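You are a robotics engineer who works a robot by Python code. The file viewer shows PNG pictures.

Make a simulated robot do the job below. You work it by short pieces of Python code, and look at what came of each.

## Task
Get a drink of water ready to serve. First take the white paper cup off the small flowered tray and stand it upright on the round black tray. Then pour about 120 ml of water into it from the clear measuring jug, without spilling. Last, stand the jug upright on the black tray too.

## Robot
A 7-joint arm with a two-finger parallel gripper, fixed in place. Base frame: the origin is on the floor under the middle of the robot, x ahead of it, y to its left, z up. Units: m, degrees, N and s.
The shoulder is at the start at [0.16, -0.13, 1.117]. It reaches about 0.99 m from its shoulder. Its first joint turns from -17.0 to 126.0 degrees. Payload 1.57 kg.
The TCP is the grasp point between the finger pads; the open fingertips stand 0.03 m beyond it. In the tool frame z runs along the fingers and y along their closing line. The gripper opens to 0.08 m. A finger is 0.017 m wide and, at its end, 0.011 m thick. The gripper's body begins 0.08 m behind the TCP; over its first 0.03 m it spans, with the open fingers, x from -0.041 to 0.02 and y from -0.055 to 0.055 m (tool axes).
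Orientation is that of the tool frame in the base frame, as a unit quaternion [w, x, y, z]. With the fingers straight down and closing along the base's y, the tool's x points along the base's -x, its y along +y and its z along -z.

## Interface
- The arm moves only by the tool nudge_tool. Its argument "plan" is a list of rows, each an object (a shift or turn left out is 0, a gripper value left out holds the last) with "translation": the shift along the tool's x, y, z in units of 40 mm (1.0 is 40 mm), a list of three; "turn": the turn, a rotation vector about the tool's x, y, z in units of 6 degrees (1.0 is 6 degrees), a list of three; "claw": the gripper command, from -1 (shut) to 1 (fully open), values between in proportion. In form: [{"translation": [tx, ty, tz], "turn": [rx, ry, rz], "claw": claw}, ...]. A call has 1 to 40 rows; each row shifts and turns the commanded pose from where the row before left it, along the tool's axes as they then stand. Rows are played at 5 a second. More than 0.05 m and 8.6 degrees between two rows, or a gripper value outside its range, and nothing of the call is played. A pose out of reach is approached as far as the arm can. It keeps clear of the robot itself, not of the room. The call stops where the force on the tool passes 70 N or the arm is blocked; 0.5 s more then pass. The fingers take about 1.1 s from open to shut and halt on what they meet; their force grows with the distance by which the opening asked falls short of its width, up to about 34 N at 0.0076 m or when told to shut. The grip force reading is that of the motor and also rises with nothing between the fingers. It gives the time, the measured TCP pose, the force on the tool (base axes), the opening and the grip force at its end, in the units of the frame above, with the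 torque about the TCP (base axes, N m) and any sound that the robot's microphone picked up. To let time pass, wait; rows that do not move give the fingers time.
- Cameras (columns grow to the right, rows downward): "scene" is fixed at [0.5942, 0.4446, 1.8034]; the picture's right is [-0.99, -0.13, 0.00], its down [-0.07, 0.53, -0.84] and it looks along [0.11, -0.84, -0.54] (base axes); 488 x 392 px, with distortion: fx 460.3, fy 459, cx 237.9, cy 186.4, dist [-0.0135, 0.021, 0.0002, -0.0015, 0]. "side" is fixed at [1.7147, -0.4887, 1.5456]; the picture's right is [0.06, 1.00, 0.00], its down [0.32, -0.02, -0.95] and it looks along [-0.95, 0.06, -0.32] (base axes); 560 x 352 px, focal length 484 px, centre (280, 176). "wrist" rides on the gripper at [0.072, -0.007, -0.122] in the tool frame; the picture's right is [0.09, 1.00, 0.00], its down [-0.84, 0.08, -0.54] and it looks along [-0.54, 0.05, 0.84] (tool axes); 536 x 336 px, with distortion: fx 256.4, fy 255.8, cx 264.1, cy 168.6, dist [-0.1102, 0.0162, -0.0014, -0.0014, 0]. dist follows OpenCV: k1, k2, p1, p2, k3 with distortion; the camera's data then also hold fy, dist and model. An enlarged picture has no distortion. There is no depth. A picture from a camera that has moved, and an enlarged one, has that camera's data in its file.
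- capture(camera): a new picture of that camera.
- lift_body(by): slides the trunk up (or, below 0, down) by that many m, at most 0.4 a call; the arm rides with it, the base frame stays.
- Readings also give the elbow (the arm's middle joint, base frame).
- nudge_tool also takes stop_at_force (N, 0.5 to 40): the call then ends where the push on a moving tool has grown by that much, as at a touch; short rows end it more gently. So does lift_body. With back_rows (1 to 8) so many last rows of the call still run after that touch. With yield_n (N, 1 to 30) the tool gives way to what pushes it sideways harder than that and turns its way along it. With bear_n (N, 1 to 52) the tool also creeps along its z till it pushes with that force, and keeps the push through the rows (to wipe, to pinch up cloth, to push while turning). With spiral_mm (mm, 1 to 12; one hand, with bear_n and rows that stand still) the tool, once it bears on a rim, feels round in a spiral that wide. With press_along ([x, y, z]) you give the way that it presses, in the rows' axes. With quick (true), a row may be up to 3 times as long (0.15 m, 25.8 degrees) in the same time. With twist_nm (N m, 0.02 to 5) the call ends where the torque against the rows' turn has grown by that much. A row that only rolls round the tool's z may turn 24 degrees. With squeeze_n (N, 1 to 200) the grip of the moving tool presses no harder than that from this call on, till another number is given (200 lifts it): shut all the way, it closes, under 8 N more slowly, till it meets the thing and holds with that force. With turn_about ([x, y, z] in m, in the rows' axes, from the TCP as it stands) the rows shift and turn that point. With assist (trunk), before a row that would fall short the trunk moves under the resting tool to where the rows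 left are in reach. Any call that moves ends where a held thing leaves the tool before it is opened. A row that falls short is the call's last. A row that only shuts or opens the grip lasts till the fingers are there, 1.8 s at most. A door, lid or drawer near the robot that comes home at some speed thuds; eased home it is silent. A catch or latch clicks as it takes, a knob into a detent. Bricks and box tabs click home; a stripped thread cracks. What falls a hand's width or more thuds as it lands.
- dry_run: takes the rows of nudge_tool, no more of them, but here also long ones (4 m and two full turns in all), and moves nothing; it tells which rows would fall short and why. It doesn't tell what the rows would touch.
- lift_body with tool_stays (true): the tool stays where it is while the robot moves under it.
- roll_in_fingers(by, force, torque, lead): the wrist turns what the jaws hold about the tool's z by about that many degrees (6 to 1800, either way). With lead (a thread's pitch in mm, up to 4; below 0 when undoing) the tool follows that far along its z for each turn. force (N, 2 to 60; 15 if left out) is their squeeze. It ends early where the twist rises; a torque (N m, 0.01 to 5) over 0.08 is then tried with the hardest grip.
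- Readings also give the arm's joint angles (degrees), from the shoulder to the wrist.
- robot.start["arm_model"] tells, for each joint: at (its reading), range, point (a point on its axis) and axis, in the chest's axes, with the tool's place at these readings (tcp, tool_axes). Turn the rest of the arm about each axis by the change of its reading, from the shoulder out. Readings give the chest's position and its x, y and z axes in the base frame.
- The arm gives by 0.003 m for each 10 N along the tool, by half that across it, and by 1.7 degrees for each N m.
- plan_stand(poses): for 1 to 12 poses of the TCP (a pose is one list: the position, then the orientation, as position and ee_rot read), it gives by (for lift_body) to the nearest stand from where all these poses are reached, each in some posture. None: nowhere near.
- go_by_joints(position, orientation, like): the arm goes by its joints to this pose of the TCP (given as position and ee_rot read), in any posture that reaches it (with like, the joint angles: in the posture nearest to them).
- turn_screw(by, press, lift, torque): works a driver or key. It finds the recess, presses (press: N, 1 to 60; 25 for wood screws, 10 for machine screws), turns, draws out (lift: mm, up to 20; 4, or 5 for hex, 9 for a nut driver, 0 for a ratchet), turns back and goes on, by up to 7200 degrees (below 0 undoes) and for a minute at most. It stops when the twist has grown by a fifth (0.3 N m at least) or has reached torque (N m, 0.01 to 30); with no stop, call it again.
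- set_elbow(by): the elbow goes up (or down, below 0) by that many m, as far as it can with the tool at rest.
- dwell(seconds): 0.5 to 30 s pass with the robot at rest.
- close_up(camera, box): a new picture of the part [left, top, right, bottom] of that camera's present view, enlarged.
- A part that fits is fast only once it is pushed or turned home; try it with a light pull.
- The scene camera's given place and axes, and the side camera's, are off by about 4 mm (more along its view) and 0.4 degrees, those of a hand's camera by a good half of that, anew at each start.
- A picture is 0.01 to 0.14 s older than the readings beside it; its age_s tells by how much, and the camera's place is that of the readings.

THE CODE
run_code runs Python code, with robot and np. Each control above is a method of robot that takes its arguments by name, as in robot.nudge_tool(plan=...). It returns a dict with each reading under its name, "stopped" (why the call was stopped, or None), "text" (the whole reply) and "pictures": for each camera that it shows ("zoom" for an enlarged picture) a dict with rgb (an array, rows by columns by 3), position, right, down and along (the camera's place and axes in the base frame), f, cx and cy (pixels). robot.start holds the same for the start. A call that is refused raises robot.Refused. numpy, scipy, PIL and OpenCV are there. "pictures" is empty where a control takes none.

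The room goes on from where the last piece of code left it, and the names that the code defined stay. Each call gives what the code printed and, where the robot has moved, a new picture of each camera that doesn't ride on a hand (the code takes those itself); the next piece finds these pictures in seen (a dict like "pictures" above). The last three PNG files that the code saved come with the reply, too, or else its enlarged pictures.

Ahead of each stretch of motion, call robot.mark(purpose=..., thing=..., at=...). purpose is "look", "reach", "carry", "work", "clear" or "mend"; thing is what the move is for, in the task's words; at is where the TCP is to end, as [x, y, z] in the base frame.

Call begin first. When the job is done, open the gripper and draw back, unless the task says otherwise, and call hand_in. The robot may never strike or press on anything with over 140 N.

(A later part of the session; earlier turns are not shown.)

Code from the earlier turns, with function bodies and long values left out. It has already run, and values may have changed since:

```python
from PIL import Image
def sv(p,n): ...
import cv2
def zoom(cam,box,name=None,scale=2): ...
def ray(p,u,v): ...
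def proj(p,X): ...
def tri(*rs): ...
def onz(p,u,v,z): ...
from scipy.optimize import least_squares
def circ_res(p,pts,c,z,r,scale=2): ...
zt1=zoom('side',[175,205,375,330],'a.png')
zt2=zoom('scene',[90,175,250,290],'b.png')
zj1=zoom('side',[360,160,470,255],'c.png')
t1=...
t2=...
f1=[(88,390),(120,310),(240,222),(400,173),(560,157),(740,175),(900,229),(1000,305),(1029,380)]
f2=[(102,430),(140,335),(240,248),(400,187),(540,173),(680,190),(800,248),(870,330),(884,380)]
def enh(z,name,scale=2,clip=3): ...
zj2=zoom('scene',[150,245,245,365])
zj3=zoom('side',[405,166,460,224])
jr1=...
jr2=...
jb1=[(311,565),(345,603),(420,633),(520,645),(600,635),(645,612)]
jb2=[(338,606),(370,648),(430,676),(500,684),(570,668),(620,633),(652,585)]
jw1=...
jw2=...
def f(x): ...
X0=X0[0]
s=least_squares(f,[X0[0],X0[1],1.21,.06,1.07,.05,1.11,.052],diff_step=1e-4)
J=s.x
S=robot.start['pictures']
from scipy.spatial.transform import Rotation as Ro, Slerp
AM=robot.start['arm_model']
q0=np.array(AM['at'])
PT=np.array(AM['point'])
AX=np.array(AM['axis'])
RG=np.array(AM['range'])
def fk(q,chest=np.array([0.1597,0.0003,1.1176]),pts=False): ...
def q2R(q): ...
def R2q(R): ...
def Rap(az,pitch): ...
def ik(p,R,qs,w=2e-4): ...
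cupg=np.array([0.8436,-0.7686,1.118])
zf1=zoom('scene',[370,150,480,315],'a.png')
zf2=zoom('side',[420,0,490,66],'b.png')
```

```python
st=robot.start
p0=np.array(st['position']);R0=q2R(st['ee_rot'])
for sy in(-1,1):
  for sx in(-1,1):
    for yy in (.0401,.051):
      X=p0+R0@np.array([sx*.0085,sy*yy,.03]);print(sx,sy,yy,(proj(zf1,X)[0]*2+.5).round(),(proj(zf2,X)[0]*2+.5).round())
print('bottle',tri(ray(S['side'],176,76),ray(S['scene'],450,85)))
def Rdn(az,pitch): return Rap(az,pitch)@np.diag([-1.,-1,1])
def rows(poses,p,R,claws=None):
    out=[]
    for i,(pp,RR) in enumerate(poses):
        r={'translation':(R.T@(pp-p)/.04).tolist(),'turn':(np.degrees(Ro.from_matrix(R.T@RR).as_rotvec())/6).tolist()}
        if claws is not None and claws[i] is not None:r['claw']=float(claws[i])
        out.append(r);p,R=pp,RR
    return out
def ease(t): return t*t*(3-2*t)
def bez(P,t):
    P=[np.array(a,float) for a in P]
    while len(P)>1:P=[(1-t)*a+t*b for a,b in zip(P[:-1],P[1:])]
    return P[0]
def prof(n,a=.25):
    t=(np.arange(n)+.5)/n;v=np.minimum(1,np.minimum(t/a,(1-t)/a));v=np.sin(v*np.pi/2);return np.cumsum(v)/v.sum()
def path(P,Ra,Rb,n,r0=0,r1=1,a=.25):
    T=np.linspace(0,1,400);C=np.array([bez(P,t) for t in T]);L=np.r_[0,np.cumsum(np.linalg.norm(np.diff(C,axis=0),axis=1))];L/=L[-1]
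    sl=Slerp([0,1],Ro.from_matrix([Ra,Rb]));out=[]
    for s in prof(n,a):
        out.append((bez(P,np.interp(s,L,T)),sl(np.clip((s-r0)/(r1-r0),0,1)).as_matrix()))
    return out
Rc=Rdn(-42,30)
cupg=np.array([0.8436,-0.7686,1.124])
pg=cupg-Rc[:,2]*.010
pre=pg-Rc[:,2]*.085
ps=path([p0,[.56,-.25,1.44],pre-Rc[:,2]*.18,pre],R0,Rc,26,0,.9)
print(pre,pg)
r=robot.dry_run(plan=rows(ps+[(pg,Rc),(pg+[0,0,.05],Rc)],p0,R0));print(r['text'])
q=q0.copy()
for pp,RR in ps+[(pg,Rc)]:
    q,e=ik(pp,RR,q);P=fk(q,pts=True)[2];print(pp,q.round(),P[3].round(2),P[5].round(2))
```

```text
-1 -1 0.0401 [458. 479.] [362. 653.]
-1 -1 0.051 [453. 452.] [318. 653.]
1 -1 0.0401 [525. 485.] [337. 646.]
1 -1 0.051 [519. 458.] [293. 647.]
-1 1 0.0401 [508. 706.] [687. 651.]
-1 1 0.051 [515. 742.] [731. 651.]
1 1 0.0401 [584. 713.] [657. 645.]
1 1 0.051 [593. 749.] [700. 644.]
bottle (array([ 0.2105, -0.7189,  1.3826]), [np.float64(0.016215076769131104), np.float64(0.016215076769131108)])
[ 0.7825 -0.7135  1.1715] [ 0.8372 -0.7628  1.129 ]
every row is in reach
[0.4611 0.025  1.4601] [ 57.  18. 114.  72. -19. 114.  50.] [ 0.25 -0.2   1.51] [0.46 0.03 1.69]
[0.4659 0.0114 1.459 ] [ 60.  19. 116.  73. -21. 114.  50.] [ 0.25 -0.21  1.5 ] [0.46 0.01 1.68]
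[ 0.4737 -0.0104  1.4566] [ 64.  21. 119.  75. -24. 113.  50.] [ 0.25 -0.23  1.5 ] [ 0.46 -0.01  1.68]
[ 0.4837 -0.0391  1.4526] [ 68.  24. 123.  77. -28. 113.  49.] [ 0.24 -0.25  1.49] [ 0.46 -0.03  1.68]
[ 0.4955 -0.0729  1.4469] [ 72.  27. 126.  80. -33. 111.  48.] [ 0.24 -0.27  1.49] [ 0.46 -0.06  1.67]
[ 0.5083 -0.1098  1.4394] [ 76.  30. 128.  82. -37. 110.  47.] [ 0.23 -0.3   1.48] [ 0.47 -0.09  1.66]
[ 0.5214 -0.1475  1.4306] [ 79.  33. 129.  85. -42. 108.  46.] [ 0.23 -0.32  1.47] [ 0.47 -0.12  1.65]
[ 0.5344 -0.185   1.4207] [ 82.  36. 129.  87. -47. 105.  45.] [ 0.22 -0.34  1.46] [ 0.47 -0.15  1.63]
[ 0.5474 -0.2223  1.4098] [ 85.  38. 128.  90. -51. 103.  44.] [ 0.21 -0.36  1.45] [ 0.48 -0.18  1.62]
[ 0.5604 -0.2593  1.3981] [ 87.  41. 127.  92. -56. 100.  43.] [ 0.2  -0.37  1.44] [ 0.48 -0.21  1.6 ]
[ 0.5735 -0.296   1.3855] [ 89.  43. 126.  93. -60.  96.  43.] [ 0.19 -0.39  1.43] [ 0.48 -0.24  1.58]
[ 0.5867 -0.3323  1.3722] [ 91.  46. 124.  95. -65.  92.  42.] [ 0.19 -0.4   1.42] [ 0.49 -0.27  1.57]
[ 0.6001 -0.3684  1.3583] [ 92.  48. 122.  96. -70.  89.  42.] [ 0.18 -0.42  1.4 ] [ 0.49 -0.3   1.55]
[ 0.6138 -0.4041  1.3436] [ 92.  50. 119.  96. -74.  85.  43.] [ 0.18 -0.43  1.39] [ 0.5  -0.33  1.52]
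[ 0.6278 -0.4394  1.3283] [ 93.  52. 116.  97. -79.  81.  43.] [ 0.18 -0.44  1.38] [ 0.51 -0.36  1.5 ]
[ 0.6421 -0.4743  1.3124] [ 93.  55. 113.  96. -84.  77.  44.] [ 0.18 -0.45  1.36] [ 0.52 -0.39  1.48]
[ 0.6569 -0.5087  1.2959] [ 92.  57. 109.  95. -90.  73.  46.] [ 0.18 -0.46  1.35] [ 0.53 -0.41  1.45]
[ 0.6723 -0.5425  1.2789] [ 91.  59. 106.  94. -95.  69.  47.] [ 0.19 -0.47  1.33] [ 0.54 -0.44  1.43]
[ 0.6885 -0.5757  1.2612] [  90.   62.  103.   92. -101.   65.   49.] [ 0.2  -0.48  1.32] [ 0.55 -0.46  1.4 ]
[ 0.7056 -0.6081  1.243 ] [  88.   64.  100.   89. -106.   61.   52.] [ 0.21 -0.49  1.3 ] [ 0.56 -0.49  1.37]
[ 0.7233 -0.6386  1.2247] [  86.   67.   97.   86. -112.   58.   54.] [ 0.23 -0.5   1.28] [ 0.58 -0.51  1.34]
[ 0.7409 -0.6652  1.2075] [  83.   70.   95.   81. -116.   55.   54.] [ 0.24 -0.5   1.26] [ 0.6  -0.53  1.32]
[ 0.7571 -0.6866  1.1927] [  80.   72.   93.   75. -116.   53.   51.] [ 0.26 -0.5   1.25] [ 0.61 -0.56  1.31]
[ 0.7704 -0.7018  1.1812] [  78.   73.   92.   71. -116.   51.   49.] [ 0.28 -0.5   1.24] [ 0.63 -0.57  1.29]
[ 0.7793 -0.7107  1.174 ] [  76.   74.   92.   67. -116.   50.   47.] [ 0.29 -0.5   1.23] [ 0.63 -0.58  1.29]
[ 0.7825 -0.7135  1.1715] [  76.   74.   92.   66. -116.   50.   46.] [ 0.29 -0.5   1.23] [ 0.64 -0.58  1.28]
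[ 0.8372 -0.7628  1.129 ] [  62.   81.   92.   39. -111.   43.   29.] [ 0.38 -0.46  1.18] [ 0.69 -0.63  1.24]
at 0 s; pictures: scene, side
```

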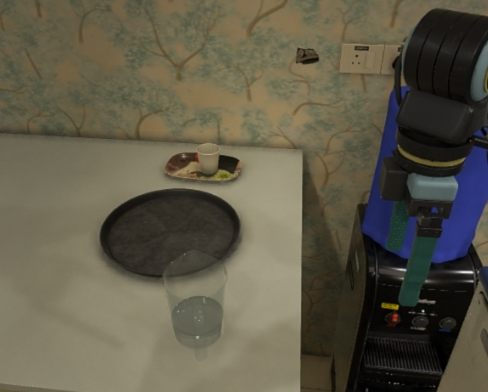

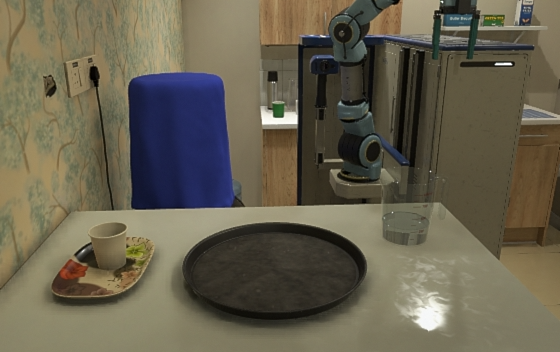

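```python
for seed in ([52,54,25,66,-100,15,70],[60,57,45,66,-110,25,65],[66,62,60,66,-110,33,60]):
    qt,e=ik(pre,Rc,np.array(seed,float));print('target',qt.round(),e)
    for t in np.linspace(0,1,9):
        p,R,P=fk(q0+(qt-q0)*t,pts=True);print('  ',p.round(3),R[:,2].round(2),P[3].round(2),P[5].round(2))
    q=qt;pa,Ra=pre,Rc
    Rp=Rdn(-20,30);Rj=Rdn(15,30);put=np.array([.86,-.52,1.129]);jg=np.array([.7275,-.0645,1.16])
    for pb,Rb in [(pg,Rc),(put,Rp),(put-Rp[:,2]*.1,Rp),(jg-Rj[:,2]*.12,Rj),(jg,Rj)]:
        for pp,RR in path([pa,pb],Ra,Rb,8):q,e=ik(pp,RR,q)
        print('   ->',q.round(),fk(q,pts=True)[2][3].round(2));pa,Ra=pb,Rb
```

```text
target [ 65.  51.  43.  66. -79.  22.  52.] 0.00014956121828507888
   [0.458 0.03  1.462] [ 0.  0. -1.] [ 0.25 -0.2   1.51] [0.46 0.03 1.69]
   [ 0.561 -0.028  1.445] [ 0.16  0.08 -0.98] [ 0.27 -0.23  1.5 ] [ 0.52 -0.04  1.67]
   [ 0.653 -0.11   1.424] [ 0.33  0.06 -0.94] [ 0.28 -0.26  1.48] [ 0.58 -0.12  1.64]
   [ 0.727 -0.212  1.395] [ 0.47 -0.02 -0.88] [ 0.3  -0.29  1.47] [ 0.62 -0.21  1.59]
   [ 0.779 -0.325  1.36 ] [ 0.56 -0.15 -0.81] [ 0.31 -0.31  1.45] [ 0.65 -0.29  1.54]
   [ 0.807 -0.439  1.32 ] [ 0.61 -0.3  -0.73] [ 0.32 -0.34  1.42] [ 0.67 -0.37  1.49]
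   [ 0.813 -0.545  1.276] [ 0.63 -0.43 -0.65] [ 0.32 -0.37  1.4 ] [ 0.67 -0.45  1.42]
   [ 0.804 -0.638  1.226] [ 0.64 -0.53 -0.57] [ 0.32 -0.39  1.38] [ 0.66 -0.52  1.35]
   [ 0.782 -0.714  1.171] [ 0.64 -0.58 -0.5 ] [ 0.33 -0.42  1.35] [ 0.64 -0.58  1.28]
   -> [ 58.  68.  51.  39. -71.  28.  30.] [ 0.39 -0.44  1.24]
   -> [  58.   48.   44.   83. -102.   11.   72.] [ 0.35 -0.38  1.37]
   -> [  72.   36.   54.   99. -110.   11.   83.] [ 0.27 -0.36  1.43]
   -> [ 103.   27.  118.  137. -116.   15.   97.] [ 0.16 -0.3   1.48]
   -> [  63.   38.   85.  127. -129.   28.  101.] [ 0.31 -0.33  1.44]
target [ 70.  56.  56.  66. -90.  28.  54.] 8.89130471904964e-05
   [0.458 0.03  1.462] [ 0.  0. -1.] [ 0.25 -0.2   1.51] [0.46 0.03 1.69]
   [ 0.559 -0.032  1.448] [ 0.17  0.07 -0.98] [ 0.27 -0.23  1.49] [ 0.52 -0.05  1.67]
   [ 0.648 -0.118  1.429] [ 0.33  0.05 -0.94] [ 0.28 -0.26  1.48] [ 0.57 -0.13  1.64]
   [ 0.72  -0.221  1.403] [ 0.47 -0.04 -0.88] [ 0.29 -0.3   1.46] [ 0.61 -0.21  1.6 ]
   [ 0.77  -0.334  1.37 ] [ 0.56 -0.17 -0.81] [ 0.3  -0.33  1.44] [ 0.64 -0.3   1.55]
   [ 0.797 -0.446  1.33 ] [ 0.61 -0.31 -0.73] [ 0.31 -0.36  1.41] [ 0.66 -0.38  1.49]
   [ 0.806 -0.55   1.284] [ 0.63 -0.44 -0.64] [ 0.31 -0.39  1.39] [ 0.66 -0.45  1.43]
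   [ 0.8   -0.641  1.232] [ 0.63 -0.53 -0.56] [ 0.31 -0.42  1.36] [ 0.66 -0.52  1.36]
   [ 0.782 -0.714  1.171] [ 0.64 -0.58 -0.5 ] [ 0.31 -0.44  1.33] [ 0.64 -0.58  1.28]
   -> [ 59.  71.  61.  39. -82.  32.  31.] [ 0.39 -0.45  1.23]
   -> [  66.   55.   60.   83. -104.   21.   64.] [ 0.33 -0.43  1.33]
   -> [  78.   44.   67.   99. -106.   21.   73.] [ 0.25 -0.4   1.4 ]
   -> [  97.   33.  116.  137. -109.   22.   88.] [ 0.17 -0.34  1.46]
   -> [  64.   42.   88.  127. -126.   33.   95.] [ 0.31 -0.36  1.42]
target [ 73.  60.  66.  66. -98.  34.  53.] 4.4434624006500384e-05
   [0.458 0.03  1.462] [ 0.  0. -1.] [ 0.25 -0.2   1.51] [0.46 0.03 1.69]
   [ 0.557 -0.036  1.45 ] [ 0.17  0.06 -0.98] [ 0.27 -0.24  1.49] [ 0.52 -0.05  1.67]
   [ 0.644 -0.123  1.432] [ 0.33  0.04 -0.94] [ 0.28 -0.27  1.48] [ 0.57 -0.13  1.64]
   [ 0.714 -0.227  1.407] [ 0.47 -0.05 -0.88] [ 0.3  -0.31  1.46] [ 0.61 -0.22  1.61]
   [ 0.763 -0.338  1.375] [ 0.56 -0.17 -0.81] [ 0.3  -0.34  1.43] [ 0.64 -0.3   1.56]
   [ 0.791 -0.449  1.335] [ 0.61 -0.31 -0.73] [ 0.31 -0.38  1.4 ] [ 0.65 -0.38  1.5 ]
   [ 0.801 -0.553  1.288] [ 0.63 -0.43 -0.65] [ 0.31 -0.41  1.37] [ 0.66 -0.46  1.43]
   [ 0.797 -0.642  1.234] [ 0.63 -0.53 -0.57] [ 0.31 -0.44  1.34] [ 0.65 -0.52  1.36]
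   [ 0.782 -0.714  1.171] [ 0.64 -0.58 -0.5 ] [ 0.3  -0.46  1.3 ] [ 0.64 -0.58  1.28]
   -> [ 61.  73.  69.  39. -90.  35.  31.] [ 0.38 -0.45  1.22]
   -> [  69.   61.   71.   83. -108.   29.   59.] [ 0.32 -0.45  1.3 ]
   -> [  82.   51.   78.   99. -108.   30.   66.] [ 0.24 -0.44  1.36]
   -> [  91.   41.  116.  137. -106.   31.   82.] [ 0.19 -0.38  1.44]
   -> [  64.   47.   91.  127. -124.   37.   89.] [ 0.33 -0.38  1.39]
at 0 s; pictures: none, as the robot has not moved
```

```python
def show(r):
    global cur,P,R
    cur=r;P=np.array(r['position']);R=q2R(r['ee_rot']);print(r['text'])
robot.mark(purpose='reach',thing='white paper cup',at=pg.tolist())
r=robot.go_by_joints(position=pre.tolist(),orientation=R2q(Rc),like=[65,51,43,66,-79,22,52]);show(r)
w1=robot.capture(camera='wrist')['pictures']['wrist']
Image.fromarray(w1['rgb']).resize((1072,672),Image.BICUBIC).save('a.png')
```

```text
time: 3.6
position: [0.7826, -0.7137, 1.1718]
ee_rot: [0.466, 0.309, 0.809, -0.18]
force: [0.2, -1.3, -0.2]
wrist_torque: [-0.02, -0.01, -0.01]
grip_width: 0.0802
grasp_force: 0.0
joint angles: [64.8, 50.8, 43.0, 66.4, -78.1, 21.8, 51.6]
elbow: [0.3243, -0.4201, 1.348]
trunk travel left (down, up): [-0.692, 0.098]
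chest position: [0.1613, -0.0006, 1.1169]
chest axes: [[1.0, 0.0, -0.0005], [0.0, 1.0, 0.0005], [0.0005, -0.0005, 1.0]]
at 4 s; pictures: scene, side, a.png
```

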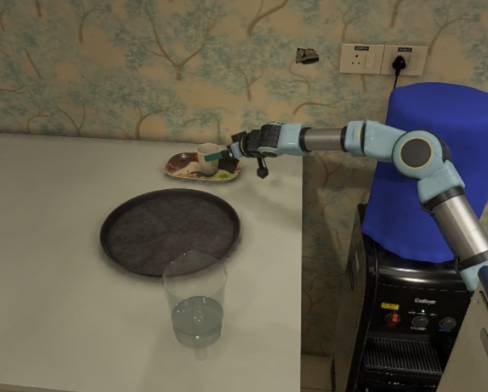

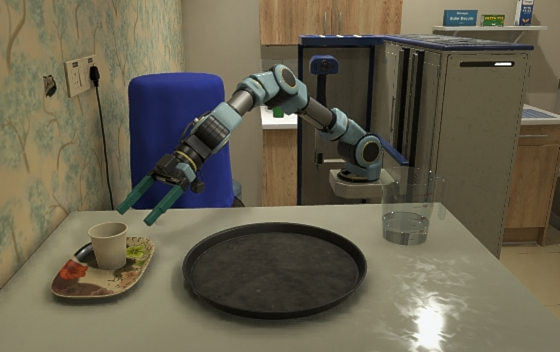

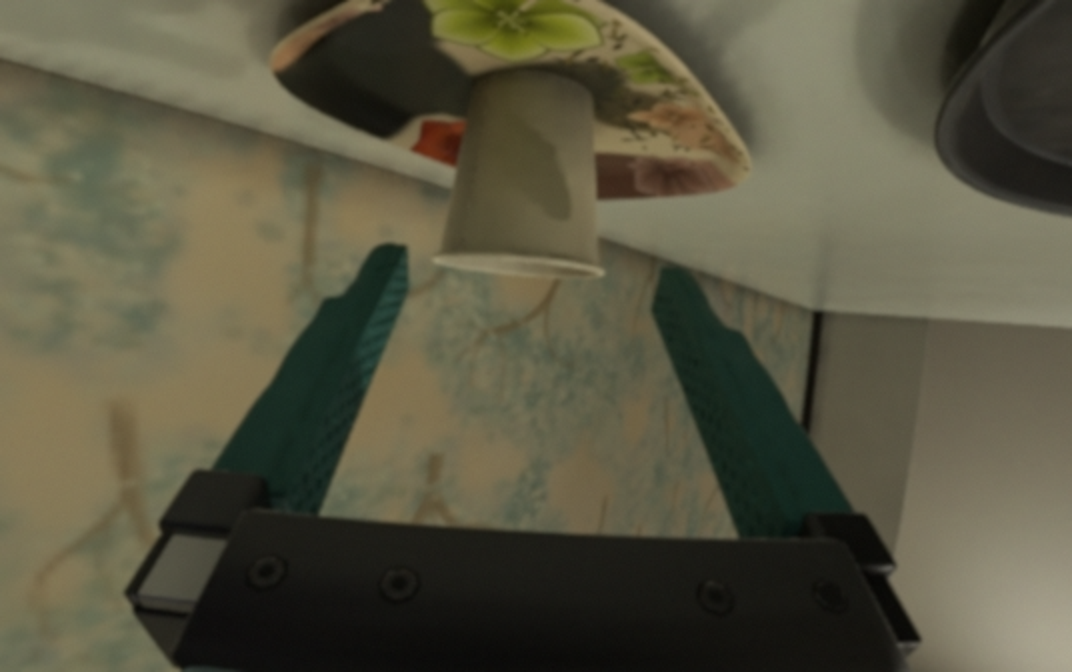

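```python
def overlay(z,curves,name,scale=2,clahe=False,col=(255,0,0),rad=1):
    a=z['rgb']
    if clahe:
        g=cv2.cvtColor(a,cv2.COLOR_RGB2LAB);g[...,0]=cv2.createCLAHE(3,(4,4)).apply(g[...,0]);a=cv2.cvtColor(g,cv2.COLOR_LAB2RGB)
    im=cv2.resize(a,None,fx=scale,fy=scale,interpolation=cv2.INTER_CUBIC)
    for C in curves:
        for u,v in (proj(z,C)+.5)*scale-.5:
            if abs(u)<1e4 and abs(v)<1e4: cv2.circle(im,(int(round(u)),int(round(v))),rad,col,-1)
    Image.fromarray(im).save(name)
def circ(c,z,r,n=48):
    th=np.linspace(0,2*np.pi,n,endpoint=False);return np.stack([c[0]+r*np.cos(th),c[1]+r*np.sin(th),z+0*th],1)
def tips(P,R,w):
    return np.array([P+R@np.array([sx*.0085,sy*(w/2+yy),.03]) for sx in(-1,1) for sy in(-1,1) for yy in(0,.011)])
cupc=np.array([.8436,-.7686])
cv=[circ(cupc,1.1495,.0356),circ(cupc,1.0761,.0261),tips(P,R,.0802)]
campts=np.array([P+R@np.array([.072,-.007,-.122])+[0,0,-k*.01] for k in range(5)])
za=zoom('side',[80,140,230,280]);zb=zoom('scene',[185,115,290,190]);zw=zoom('wrist',[170,20,370,170])
overlay(za,cv+[campts],'a.png');overlay(zb,cv+[campts],'b.png');overlay(zw,cv,'c.png')
print(campts[0])
```

```text
[ 0.6725 -0.6243  1.1706]
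at 4 s; pictures: a.png, b.png, c.png
```

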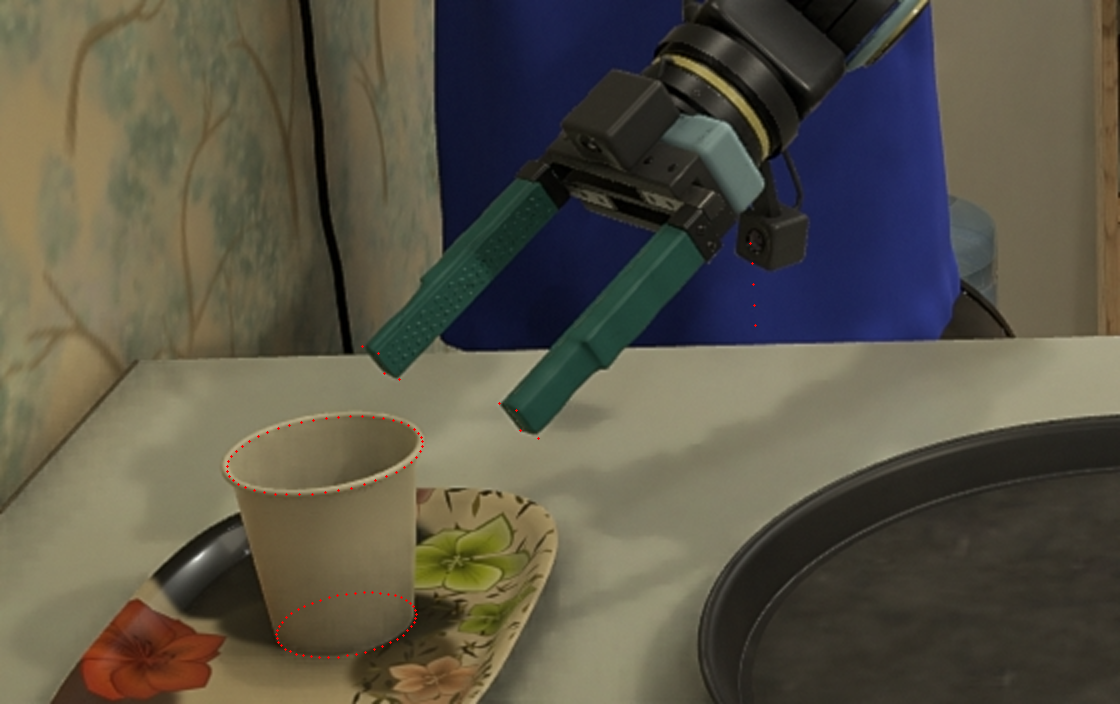

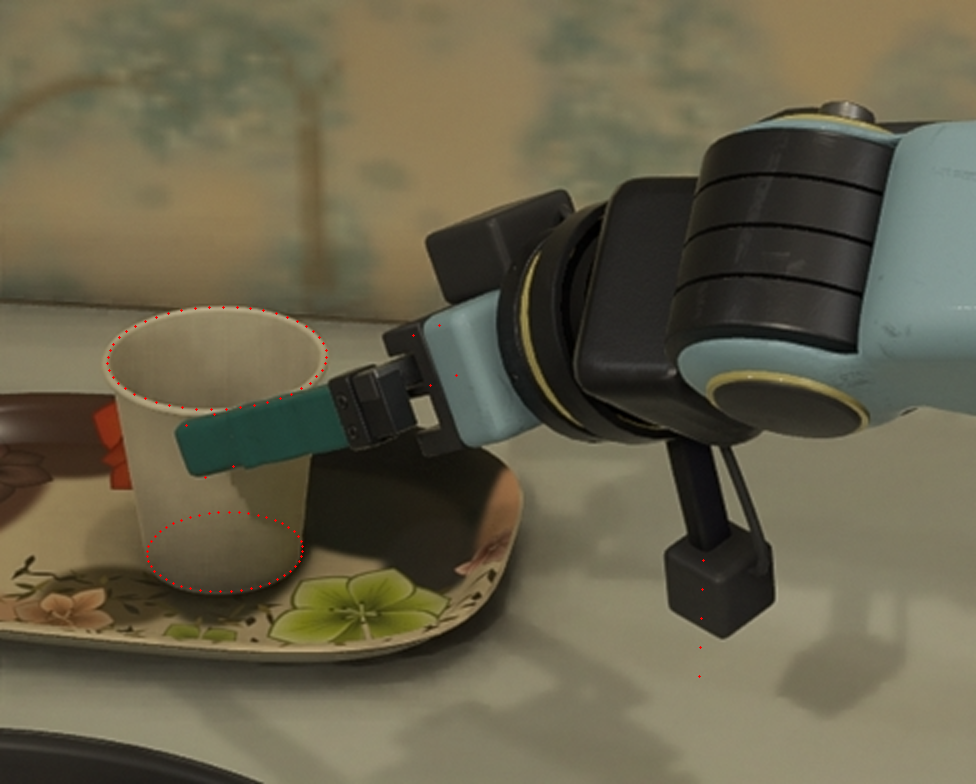

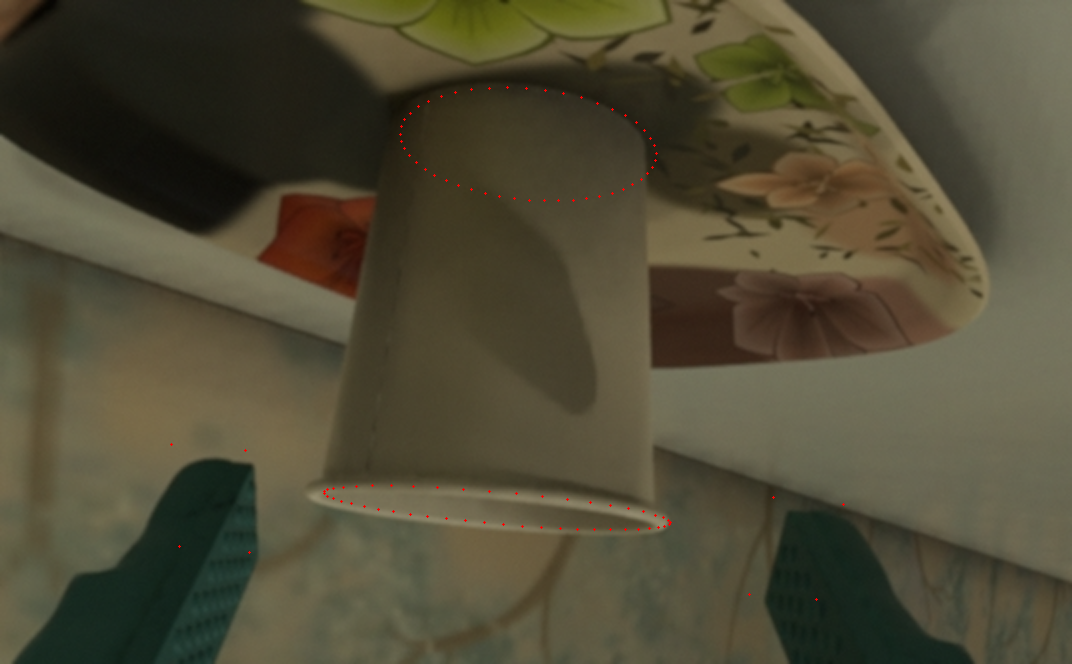

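```python
pg=pg-Rc[:,1]*.003
CP,CR=pre.copy(),Rc.copy()   # commanded pose
def play(poses,claws=None,**kw):
    global CP,CR
    r=robot.nudge_tool(plan=rows(poses,CP,CR,claws),**kw);show(r)
    if r['stopped']: CP,CR=P.copy(),R.copy()
    else: CP,CR=poses[-1][0].copy(),poses[-1][1].copy()
    return r
robot.mark(purpose='reach',thing='white paper cup',at=pg.tolist())
ps=path([CP,pg-Rc[:,2]*.05,pg],Rc,Rc,7,a=.4)
ps.append(ps[-1])
r=play(ps,[1]*7+[-1],squeeze_n=4)
print(P-CP)
za=zoom('side',[60,170,210,300],'a.png');zb=zoom('scene',[165,115,270,190],'b.png')
w2=robot.capture(camera='wrist')['pictures']['wrist'];sv(w2,'c.png')
```

```text
time: 6.6
position: [0.836, -0.7643, 1.1273]
ee_rot: [0.467, 0.311, 0.809, -0.178]
force: [-0.9, -0.1, 0.9]
wrist_torque: [0.02, -0.05, -0.02]
grip_width: 0.064
grasp_force: 4.6
joint angles: [57.9, 67.7, 49.8, 39.5, -70.1, 28.0, 29.1]
elbow: [0.3868, -0.4385, 1.2462]
joints allow a turn about the tool's z of: [200.0, -200.0]
trunk travel left (down, up): [-0.692, 0.098]
chest position: [0.1614, -0.0006, 1.1169]
chest axes: [[1.0, 0.0, -0.0005], [0.0, 1.0, 0.0005], [0.0005, -0.0005, 1.0]]
[ 0.0008  0.0007 -0.0017]
at 7 s; pictures: scene, side, a.png, b.png, c.png
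```

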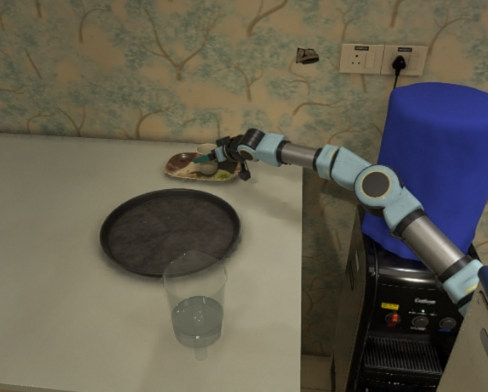

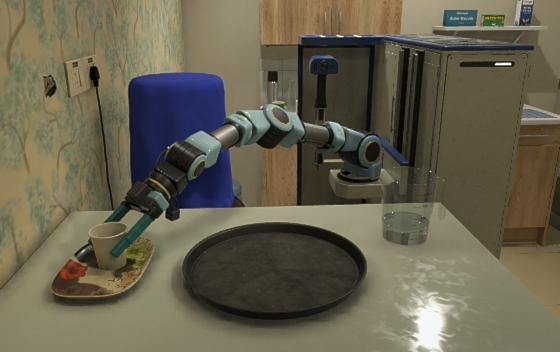

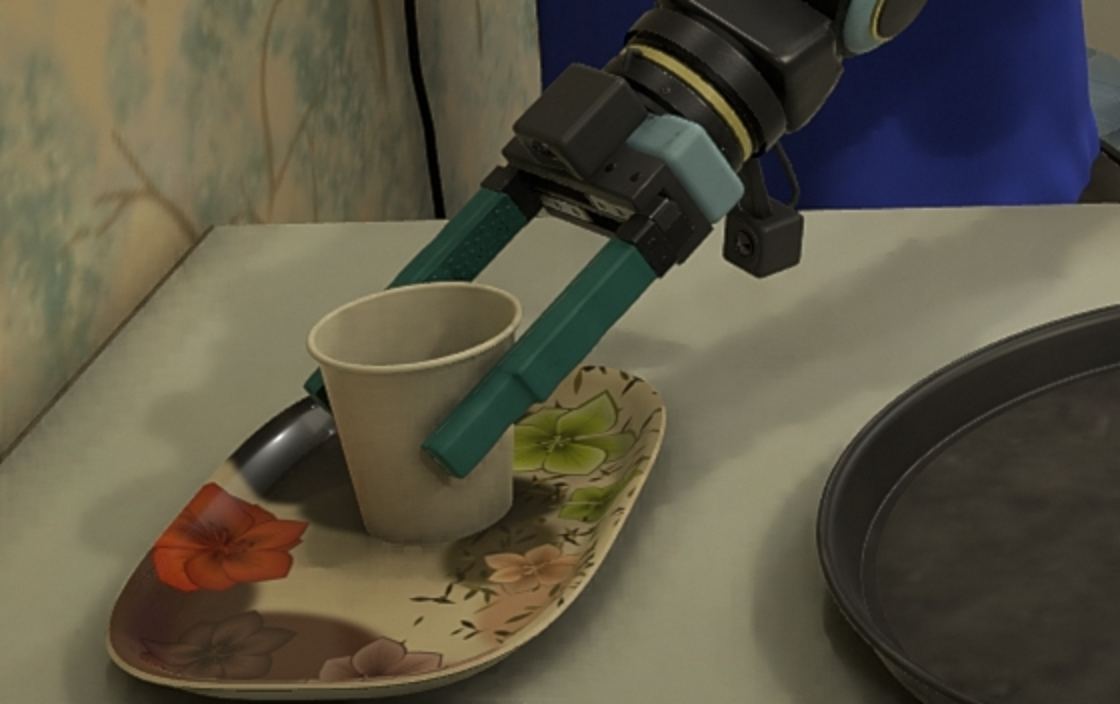

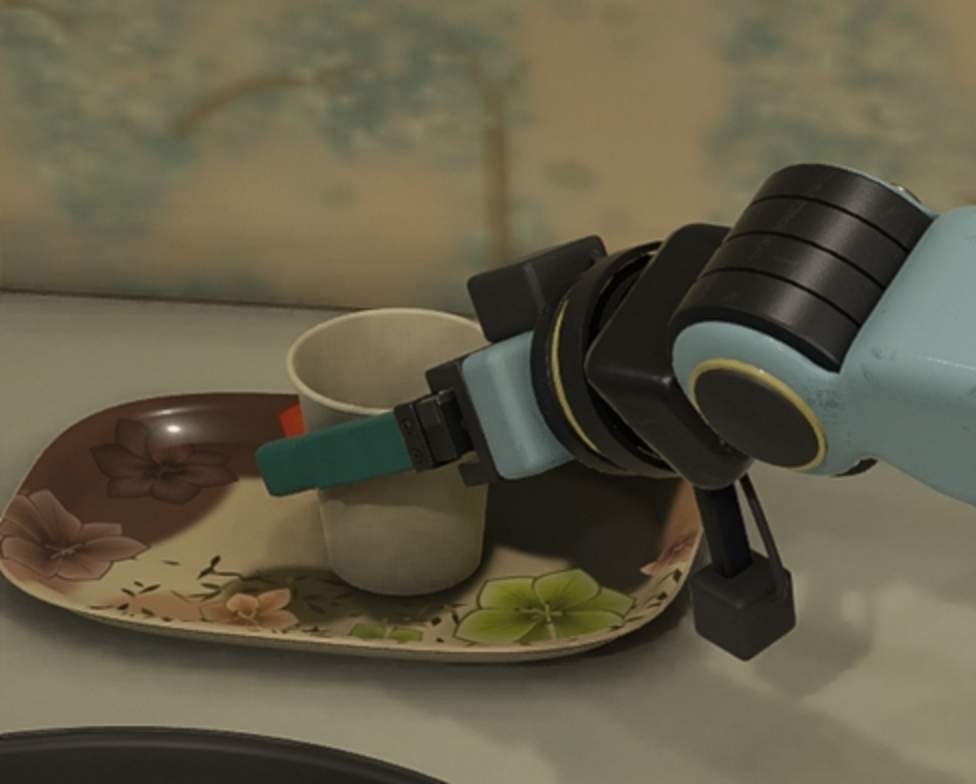

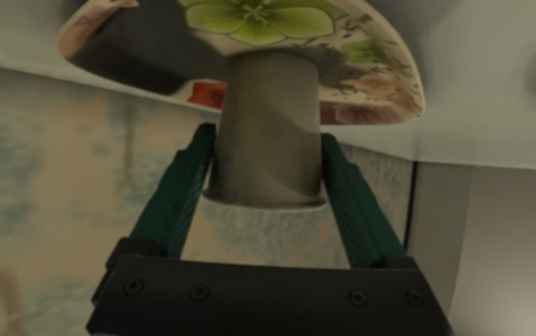

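```python
Rp=Rdn(-25,30)
cupT=np.array([.865,-.538,1.124])
put=cupT-Rp[:,2]*.010
robot.mark(purpose='carry',thing='white paper cup',at=put.tolist())
ps=path([CP,CP+[0,0,.10],put+[0,0,.10],put+[0,0,.008]],CR,Rp,16,.1,.9,a=.35)
print(np.array([p for p,_ in ps]))
d=robot.dry_run(plan=rows(ps,CP,CR));print(d['text'])
if 'every row' in d['text']:
    r=play(ps);print(P-CP)
    cc=P+R[:,2]*.01
    cv=[circ(cc,1.1495+P[2]-1.1273,.0356),circ(cc,1.0761+P[2]-1.1273,.0261),tips(P,R,.064)]
    za=zoom('side',[185,205,285,300]);zb=zoom('scene',[150,165,225,230])
    overlay(za,cv,'a.png');overlay(zb,cv,'b.png')
    w3=robot.capture(camera='wrist')['pictures']['wrist'];sv(w3,'c.png')
```

```text
[[ 0.8352 -0.7649  1.1325]
 [ 0.8353 -0.7635  1.1427]
 [ 0.8359 -0.7576  1.1578]
 [ 0.8371 -0.7445  1.1741]
 [ 0.839  -0.7248  1.1877]
 [ 0.8412 -0.7015  1.1971]
 [ 0.8435 -0.677   1.2027]
 [ 0.8459 -0.652   1.2049]
 [ 0.8483 -0.6269  1.2041]
 [ 0.8507 -0.6021  1.2001]
 [ 0.853  -0.5782  1.1923]
 [ 0.8549 -0.5574  1.1804]
 [ 0.8563 -0.543   1.1654]
 [ 0.857  -0.5362  1.1507]
 [ 0.8571 -0.5345  1.1405]
 [ 0.8572 -0.5343  1.137 ]]
every row is in reach
time: 10.9
position: [0.8573, -0.5339, 1.135]
ee_rot: [0.486, 0.185, 0.848, -0.107]
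force: [1.1, 0.8, 0.4]
wrist_torque: [0.01, -0.04, 0.03]
grip_width: 0.0579
grasp_force: 3.1
joint angles: [53.6, 44.4, 35.9, 81.6, -98.5, 11.1, 76.6]
elbow: [0.3606, -0.3608, 1.3835]
joints allow a turn about the tool's z of: [150.0, -320.0]
trunk travel left (down, up): [-0.692, 0.098]
chest position: [0.1605, -0.0013, 1.1174]
chest axes: [[1.0, 0.0, -0.0006], [0.0, 1.0, 0.0003], [0.0006, -0.0003, 1.0]]
[ 0.0001  0.0004 -0.002 ]
at 11 s; pictures: scene, side, a.png, b.png, c.png
```

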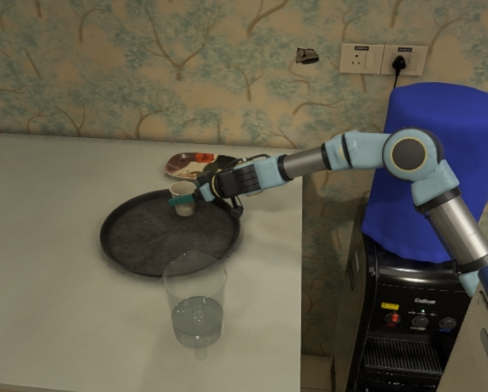

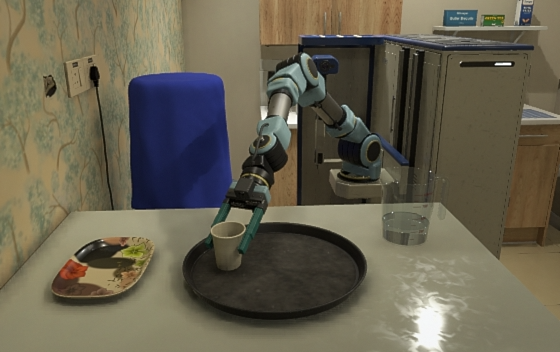

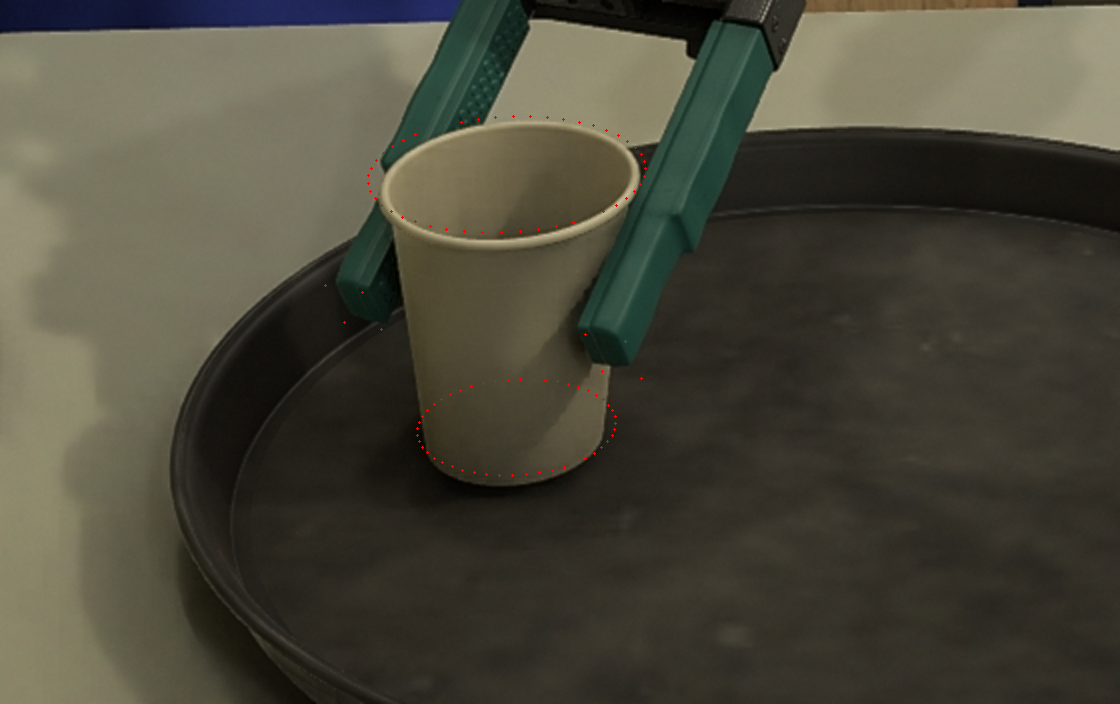

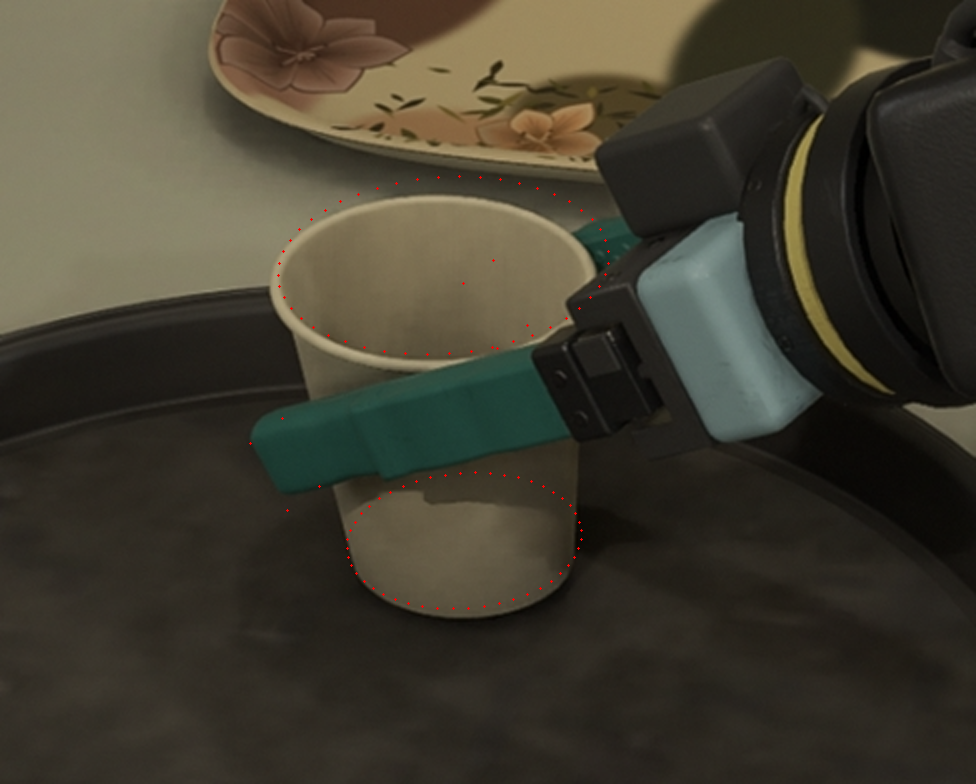

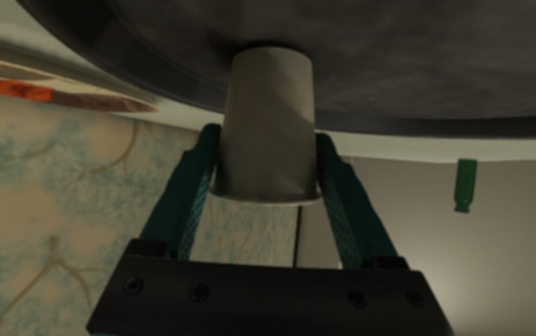

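```python
ps=[(CP+[0,0,-d],CR) for d in (.0025,.0045,.006)]
r=play(ps)
za=zoom('side',[185,205,285,300],'a.png')
robot.mark(purpose='clear',thing='white paper cup',at=(CP-CR[:,2]*.09).tolist())
r=play([(CP,CR)],[1])
zc1=zoom('side',[190,215,270,285],'b.png');zc2=zoom('scene',[153,173,215,223],'c.png')
```

```text
time: 11.8
position: [0.8567, -0.5345, 1.1307]
ee_rot: [0.489, 0.187, 0.845, -0.107]
force: [0.1, -0.7, 1.7]
wrist_torque: [-0.05, 0.01, 0.02]
grip_width: 0.0578
grasp_force: 4.1
joint angles: [54.5, 45.1, 37.4, 82.4, -105.2, 11.7, 82.6]
elbow: [0.3562, -0.3666, 1.3844]
joints allow a turn about the tool's z of: [150.0, -320.0]
trunk travel left (down, up): [-0.692, 0.098]
chest position: [0.1604, -0.0013, 1.1175]
chest axes: [[1.0, 0.0, -0.0005], [0.0, 1.0, 0.0004], [0.0005, -0.0004, 1.0]]
time: 12.5
position: [0.8577, -0.5345, 1.1302]
ee_rot: [0.489, 0.187, 0.845, -0.107]
force: [0.3, 0.1, -0.2]
mean force: [-0.22, -0.15, 0.31]
wrist_torque: [0.01, 0.0, 0.02]
grip_width: 0.0799
grasp_force: 0.0
joint angles: [54.5, 45.2, 37.3, 82.3, -105.1, 11.7, 82.5]
elbow: [0.3589, -0.3637, 1.3789]
joints allow a turn about the tool's z of: [150.0, -320.0]
trunk travel left (down, up): [-0.692, 0.098]
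chest position: [0.1605, -0.0013, 1.1174]
chest axes: [[1.0, 0.0, -0.0006], [0.0, 1.0, 0.0003], [0.0006, -0.0003, 1.0]]
at 13 s; pictures: scene, side, a.png, b.png, c.png
```

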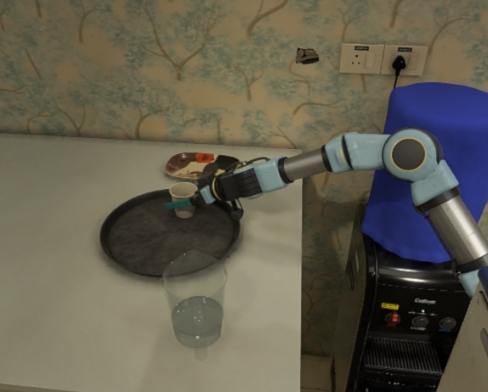

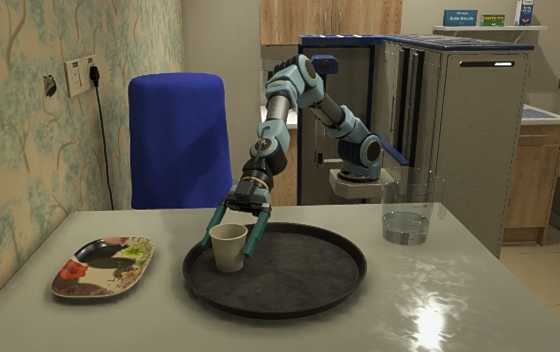

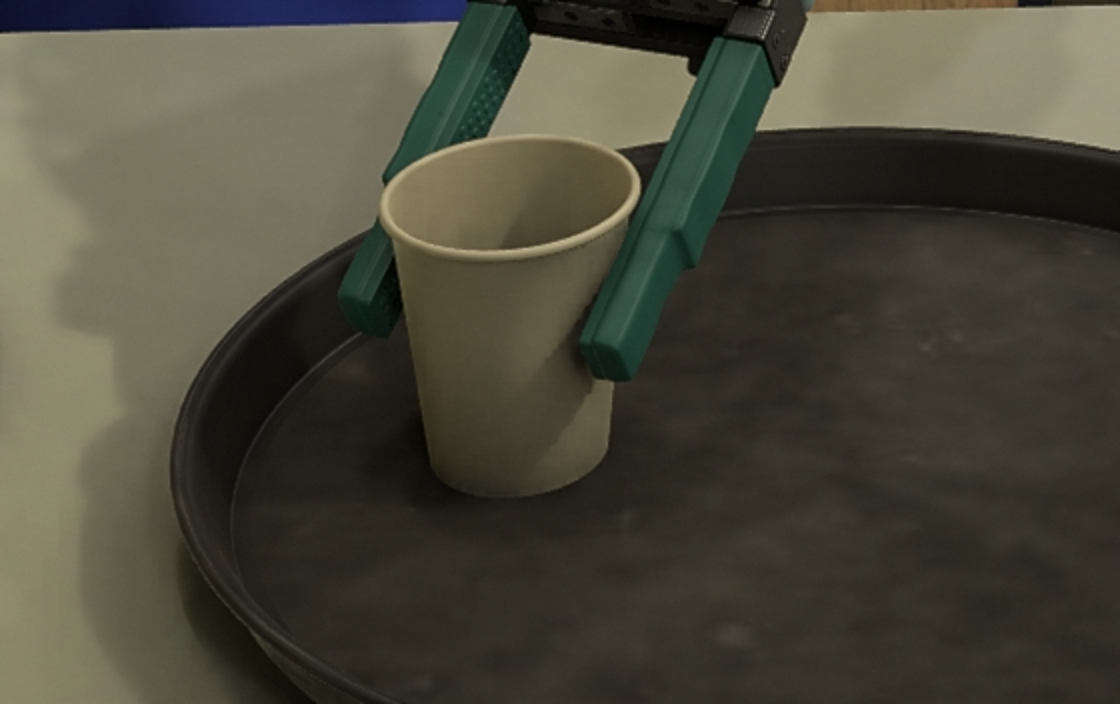

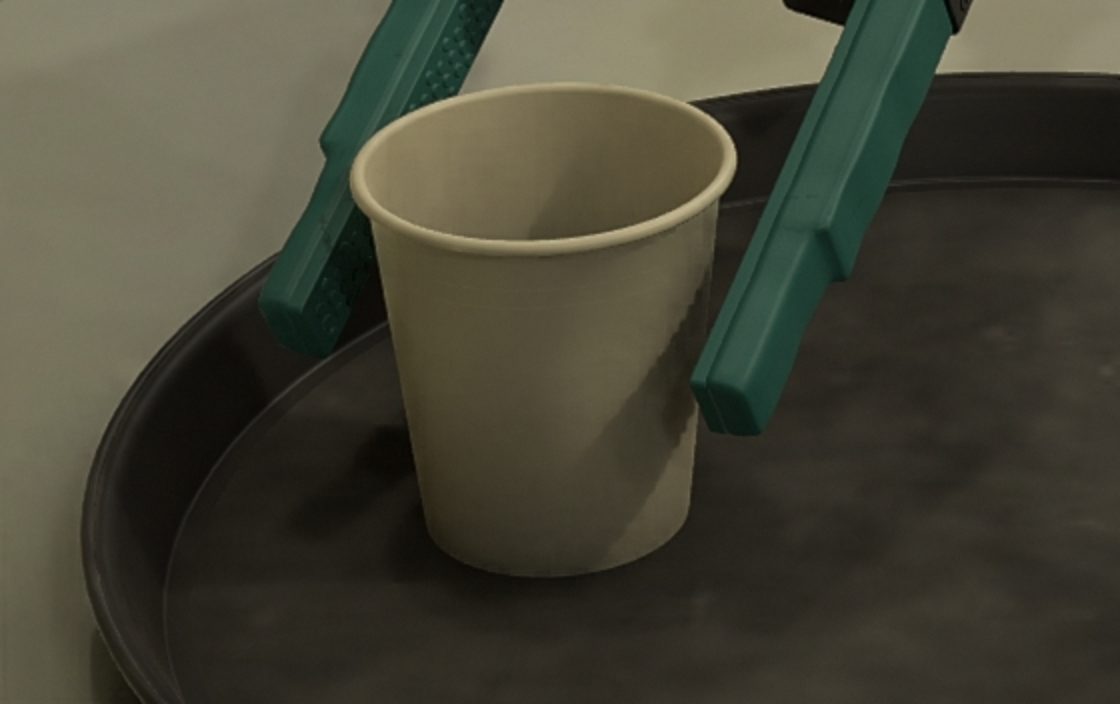

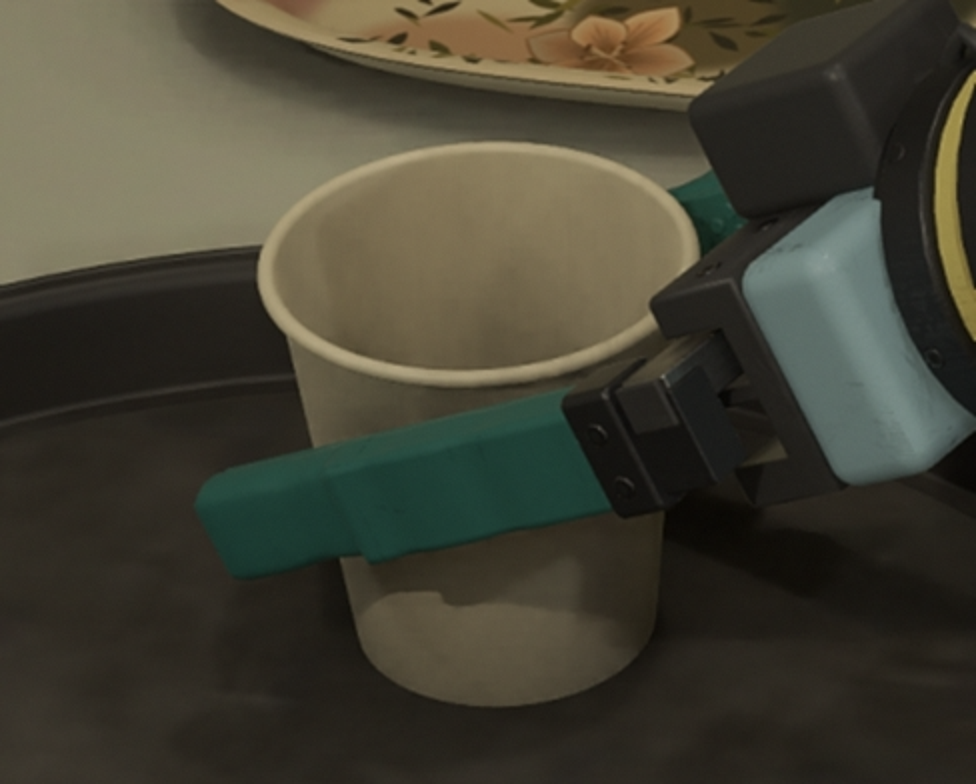

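```python
def polypath(C,Ra,Rb,n,r0=0,r1=1,a=.25):
    C=np.array(C);L=np.r_[0,np.cumsum(np.linalg.norm(np.diff(C,axis=0),axis=1))];tot=L[-1];L/=tot
    sl=Slerp([0,1],Ro.from_matrix([Ra,Rb]));out=[]
    for s in prof(n,a):
        out.append((np.array([np.interp(s,L,C[:,k]) for k in range(3)]),sl(ease(np.clip((s-r0)/(r1-r0),0,1))).as_matrix()))
    return out
jc=np.array([.7515,-.1546])
hc=np.array([.7273,-.0645,1.160])+[0,-.002,-.002]
Rj=Rdn(14.7,30)
prej=hc-Rj[:,2]*.075
a1=CP-CR[:,2]*.075
C=[CP]+[bez([a1,a1-CR[:,2]*.17,prej-Rj[:,2]*.11+[0,-.02,0],prej],t) for t in np.linspace(0,1,200)]
ps=polypath(C,CR,Rj,24,.12,.92,a=.3)
claws=[1]*9+list(np.linspace(.8,-.25,6))+[-.25]*9
q=np.array(cur['joint angles'])
def handpts(p,R,w):
    L=[[sx*.0085,sy*(w/2+yy),z] for sx in(-1,1) for sy in(-1,1) for yy in (0,.014) for z in np.linspace(-.08,.03,12)]
    L+=[[x,y,z] for x in(-.02,.02) for y in np.linspace(-.055,.055,5) for z in(-.08,-.11)]+[[-.041,y,-.08] for y in(-.02,.02)]+[[.085,y,-.12] for y in(-.025,.01)]
    return p+np.array(L)@R.T
def cyl_d(X,c,r,zt):
    dr=np.linalg.norm(X[:,:2]-c,axis=1)-r;dz=X[:,2]-zt
    return np.where((dr>0)&(dz>0),np.hypot(dr,dz),np.maximum(dr,dz)).min()
for (pp,RR),c in zip(ps,claws):
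    q,e=ik(pp,RR,q);H=handpts(pp,RR,.04*(c+1))
    print(pp,q.round(),fk(q,pts=True)[2][3].round(2),round(cyl_d(H,jc,.06,1.22),3),round(cyl_d(handpts(pp,RR,.08),jc,.06,1.22),3),round(cyl_d(H,cupT[:2],.035,1.152),3))
print(robot.dry_run(plan=rows(ps,CP,CR,claws))['text'])
```

```text
[ 0.8545 -0.5331  1.1327] [  54.   45.   37.   83. -105.   12.   83.] [ 0.36 -0.37  1.38] 0.226 0.226 0.005
[ 0.8466 -0.5294  1.1377] [  56.   44.   38.   85. -107.   12.   84.] [ 0.35 -0.36  1.39] 0.221 0.221 0.005
[ 0.834  -0.5235  1.1458] [  58.   42.   40.   88. -109.   13.   87.] [ 0.34 -0.36  1.4 ] 0.215 0.215 0.005
[ 0.8171 -0.5157  1.1565] [  60.   39.   42.   91. -111.   13.   89.] [ 0.32 -0.36  1.41] 0.207 0.207 0.011
[ 0.7968 -0.5062  1.1694] [  63.   36.   44.   95. -112.   13.   91.] [ 0.3  -0.35  1.43] 0.199 0.199 0.027
[ 0.7748 -0.4931  1.1828] [  67.   32.   47.  100. -114.   12.   94.] [ 0.28 -0.34  1.44] 0.19 0.19 0.05
[ 0.753  -0.4751  1.195 ] [  72.   29.   51.  104. -116.   11.   96.] [ 0.26 -0.33  1.46] 0.181 0.181 0.075
[ 0.7329 -0.4537  1.2052] [  77.   26.   57.  109. -118.    9.   99.] [ 0.23 -0.31  1.47] 0.172 0.172 0.099
[ 0.7146 -0.43    1.2136] [  84.   24.   64.  113. -121.    7.  100.] [ 0.21 -0.3   1.48] 0.16 0.16 0.123
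[ 0.698  -0.4046  1.2204] [  92.   22.   72.  116. -123.    6.  101.] [ 0.19 -0.3   1.49] 0.145 0.141 0.147
[ 0.6831 -0.3778  1.2257] [ 100.   22.   81.  120. -124.    4.  101.] [ 0.17 -0.29  1.49] 0.126 0.118 0.173
[ 0.6698 -0.35    1.2298] [ 107.   22.   89.  123. -125.    2.  100.] [ 0.15 -0.28  1.49] 0.104 0.092 0.2
[ 0.6581 -0.3214  1.2327] [ 113.   22.   96.  125. -125.    0.  100.] [ 0.14 -0.28  1.49] 0.085 0.07 0.229
[ 0.648  -0.292   1.2344] [ 117.   22.  103.  128. -126.   -1.  100.] [ 0.13 -0.28  1.49] 0.068 0.052 0.259
[ 0.6396 -0.2621  1.2349] [ 120.   23.  108.  130. -126.   -2.   99.] [ 0.12 -0.28  1.49] 0.054 0.041 0.29
[ 0.633  -0.2317  1.2342] [ 122.   24.  112.  132. -126.   -2.  100.] [ 0.11 -0.28  1.49] 0.043 0.039 0.318
[ 0.6288 -0.201   1.2321] [ 121.   24.  115.  133. -126.   -1.  100.] [ 0.11 -0.28  1.49] 0.039 0.041 0.346
[ 0.6274 -0.1705  1.2283] [ 118.   25.  117.  135. -125.    2.  101.] [ 0.12 -0.28  1.49] 0.034 0.038 0.372
[ 0.6295 -0.1421  1.2229] [ 113.   25.  116.  136. -125.    6.  102.] [ 0.13 -0.29  1.49] 0.026 0.025 0.395
[ 0.6355 -0.118   1.2161] [ 106.   25.  114.  136. -126.   10.  104.] [ 0.15 -0.29  1.49] 0.021 0.013 0.413
[ 0.6447 -0.1001  1.2085] [  98.   26.  110.  136. -127.   14.  107.] [ 0.17 -0.3   1.49] 0.018 0.005 0.424
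[ 0.6545 -0.0894  1.2017] [  91.   26.  105.  135. -129.   16.  108.] [ 0.19 -0.3   1.49] 0.015 -0.002 0.429
[ 0.6618 -0.0844  1.1971] [  87.   26.  102.  135. -130.   18.  109.] [ 0.21 -0.3   1.48] 0.013 -0.007 0.431
[ 0.6645 -0.083   1.1955] [  86.   26.  101.  134. -130.   18.  109.] [ 0.21 -0.3   1.48] 0.012 -0.008 0.431
every row is in reach
at 13 s; pictures: scene, side
```

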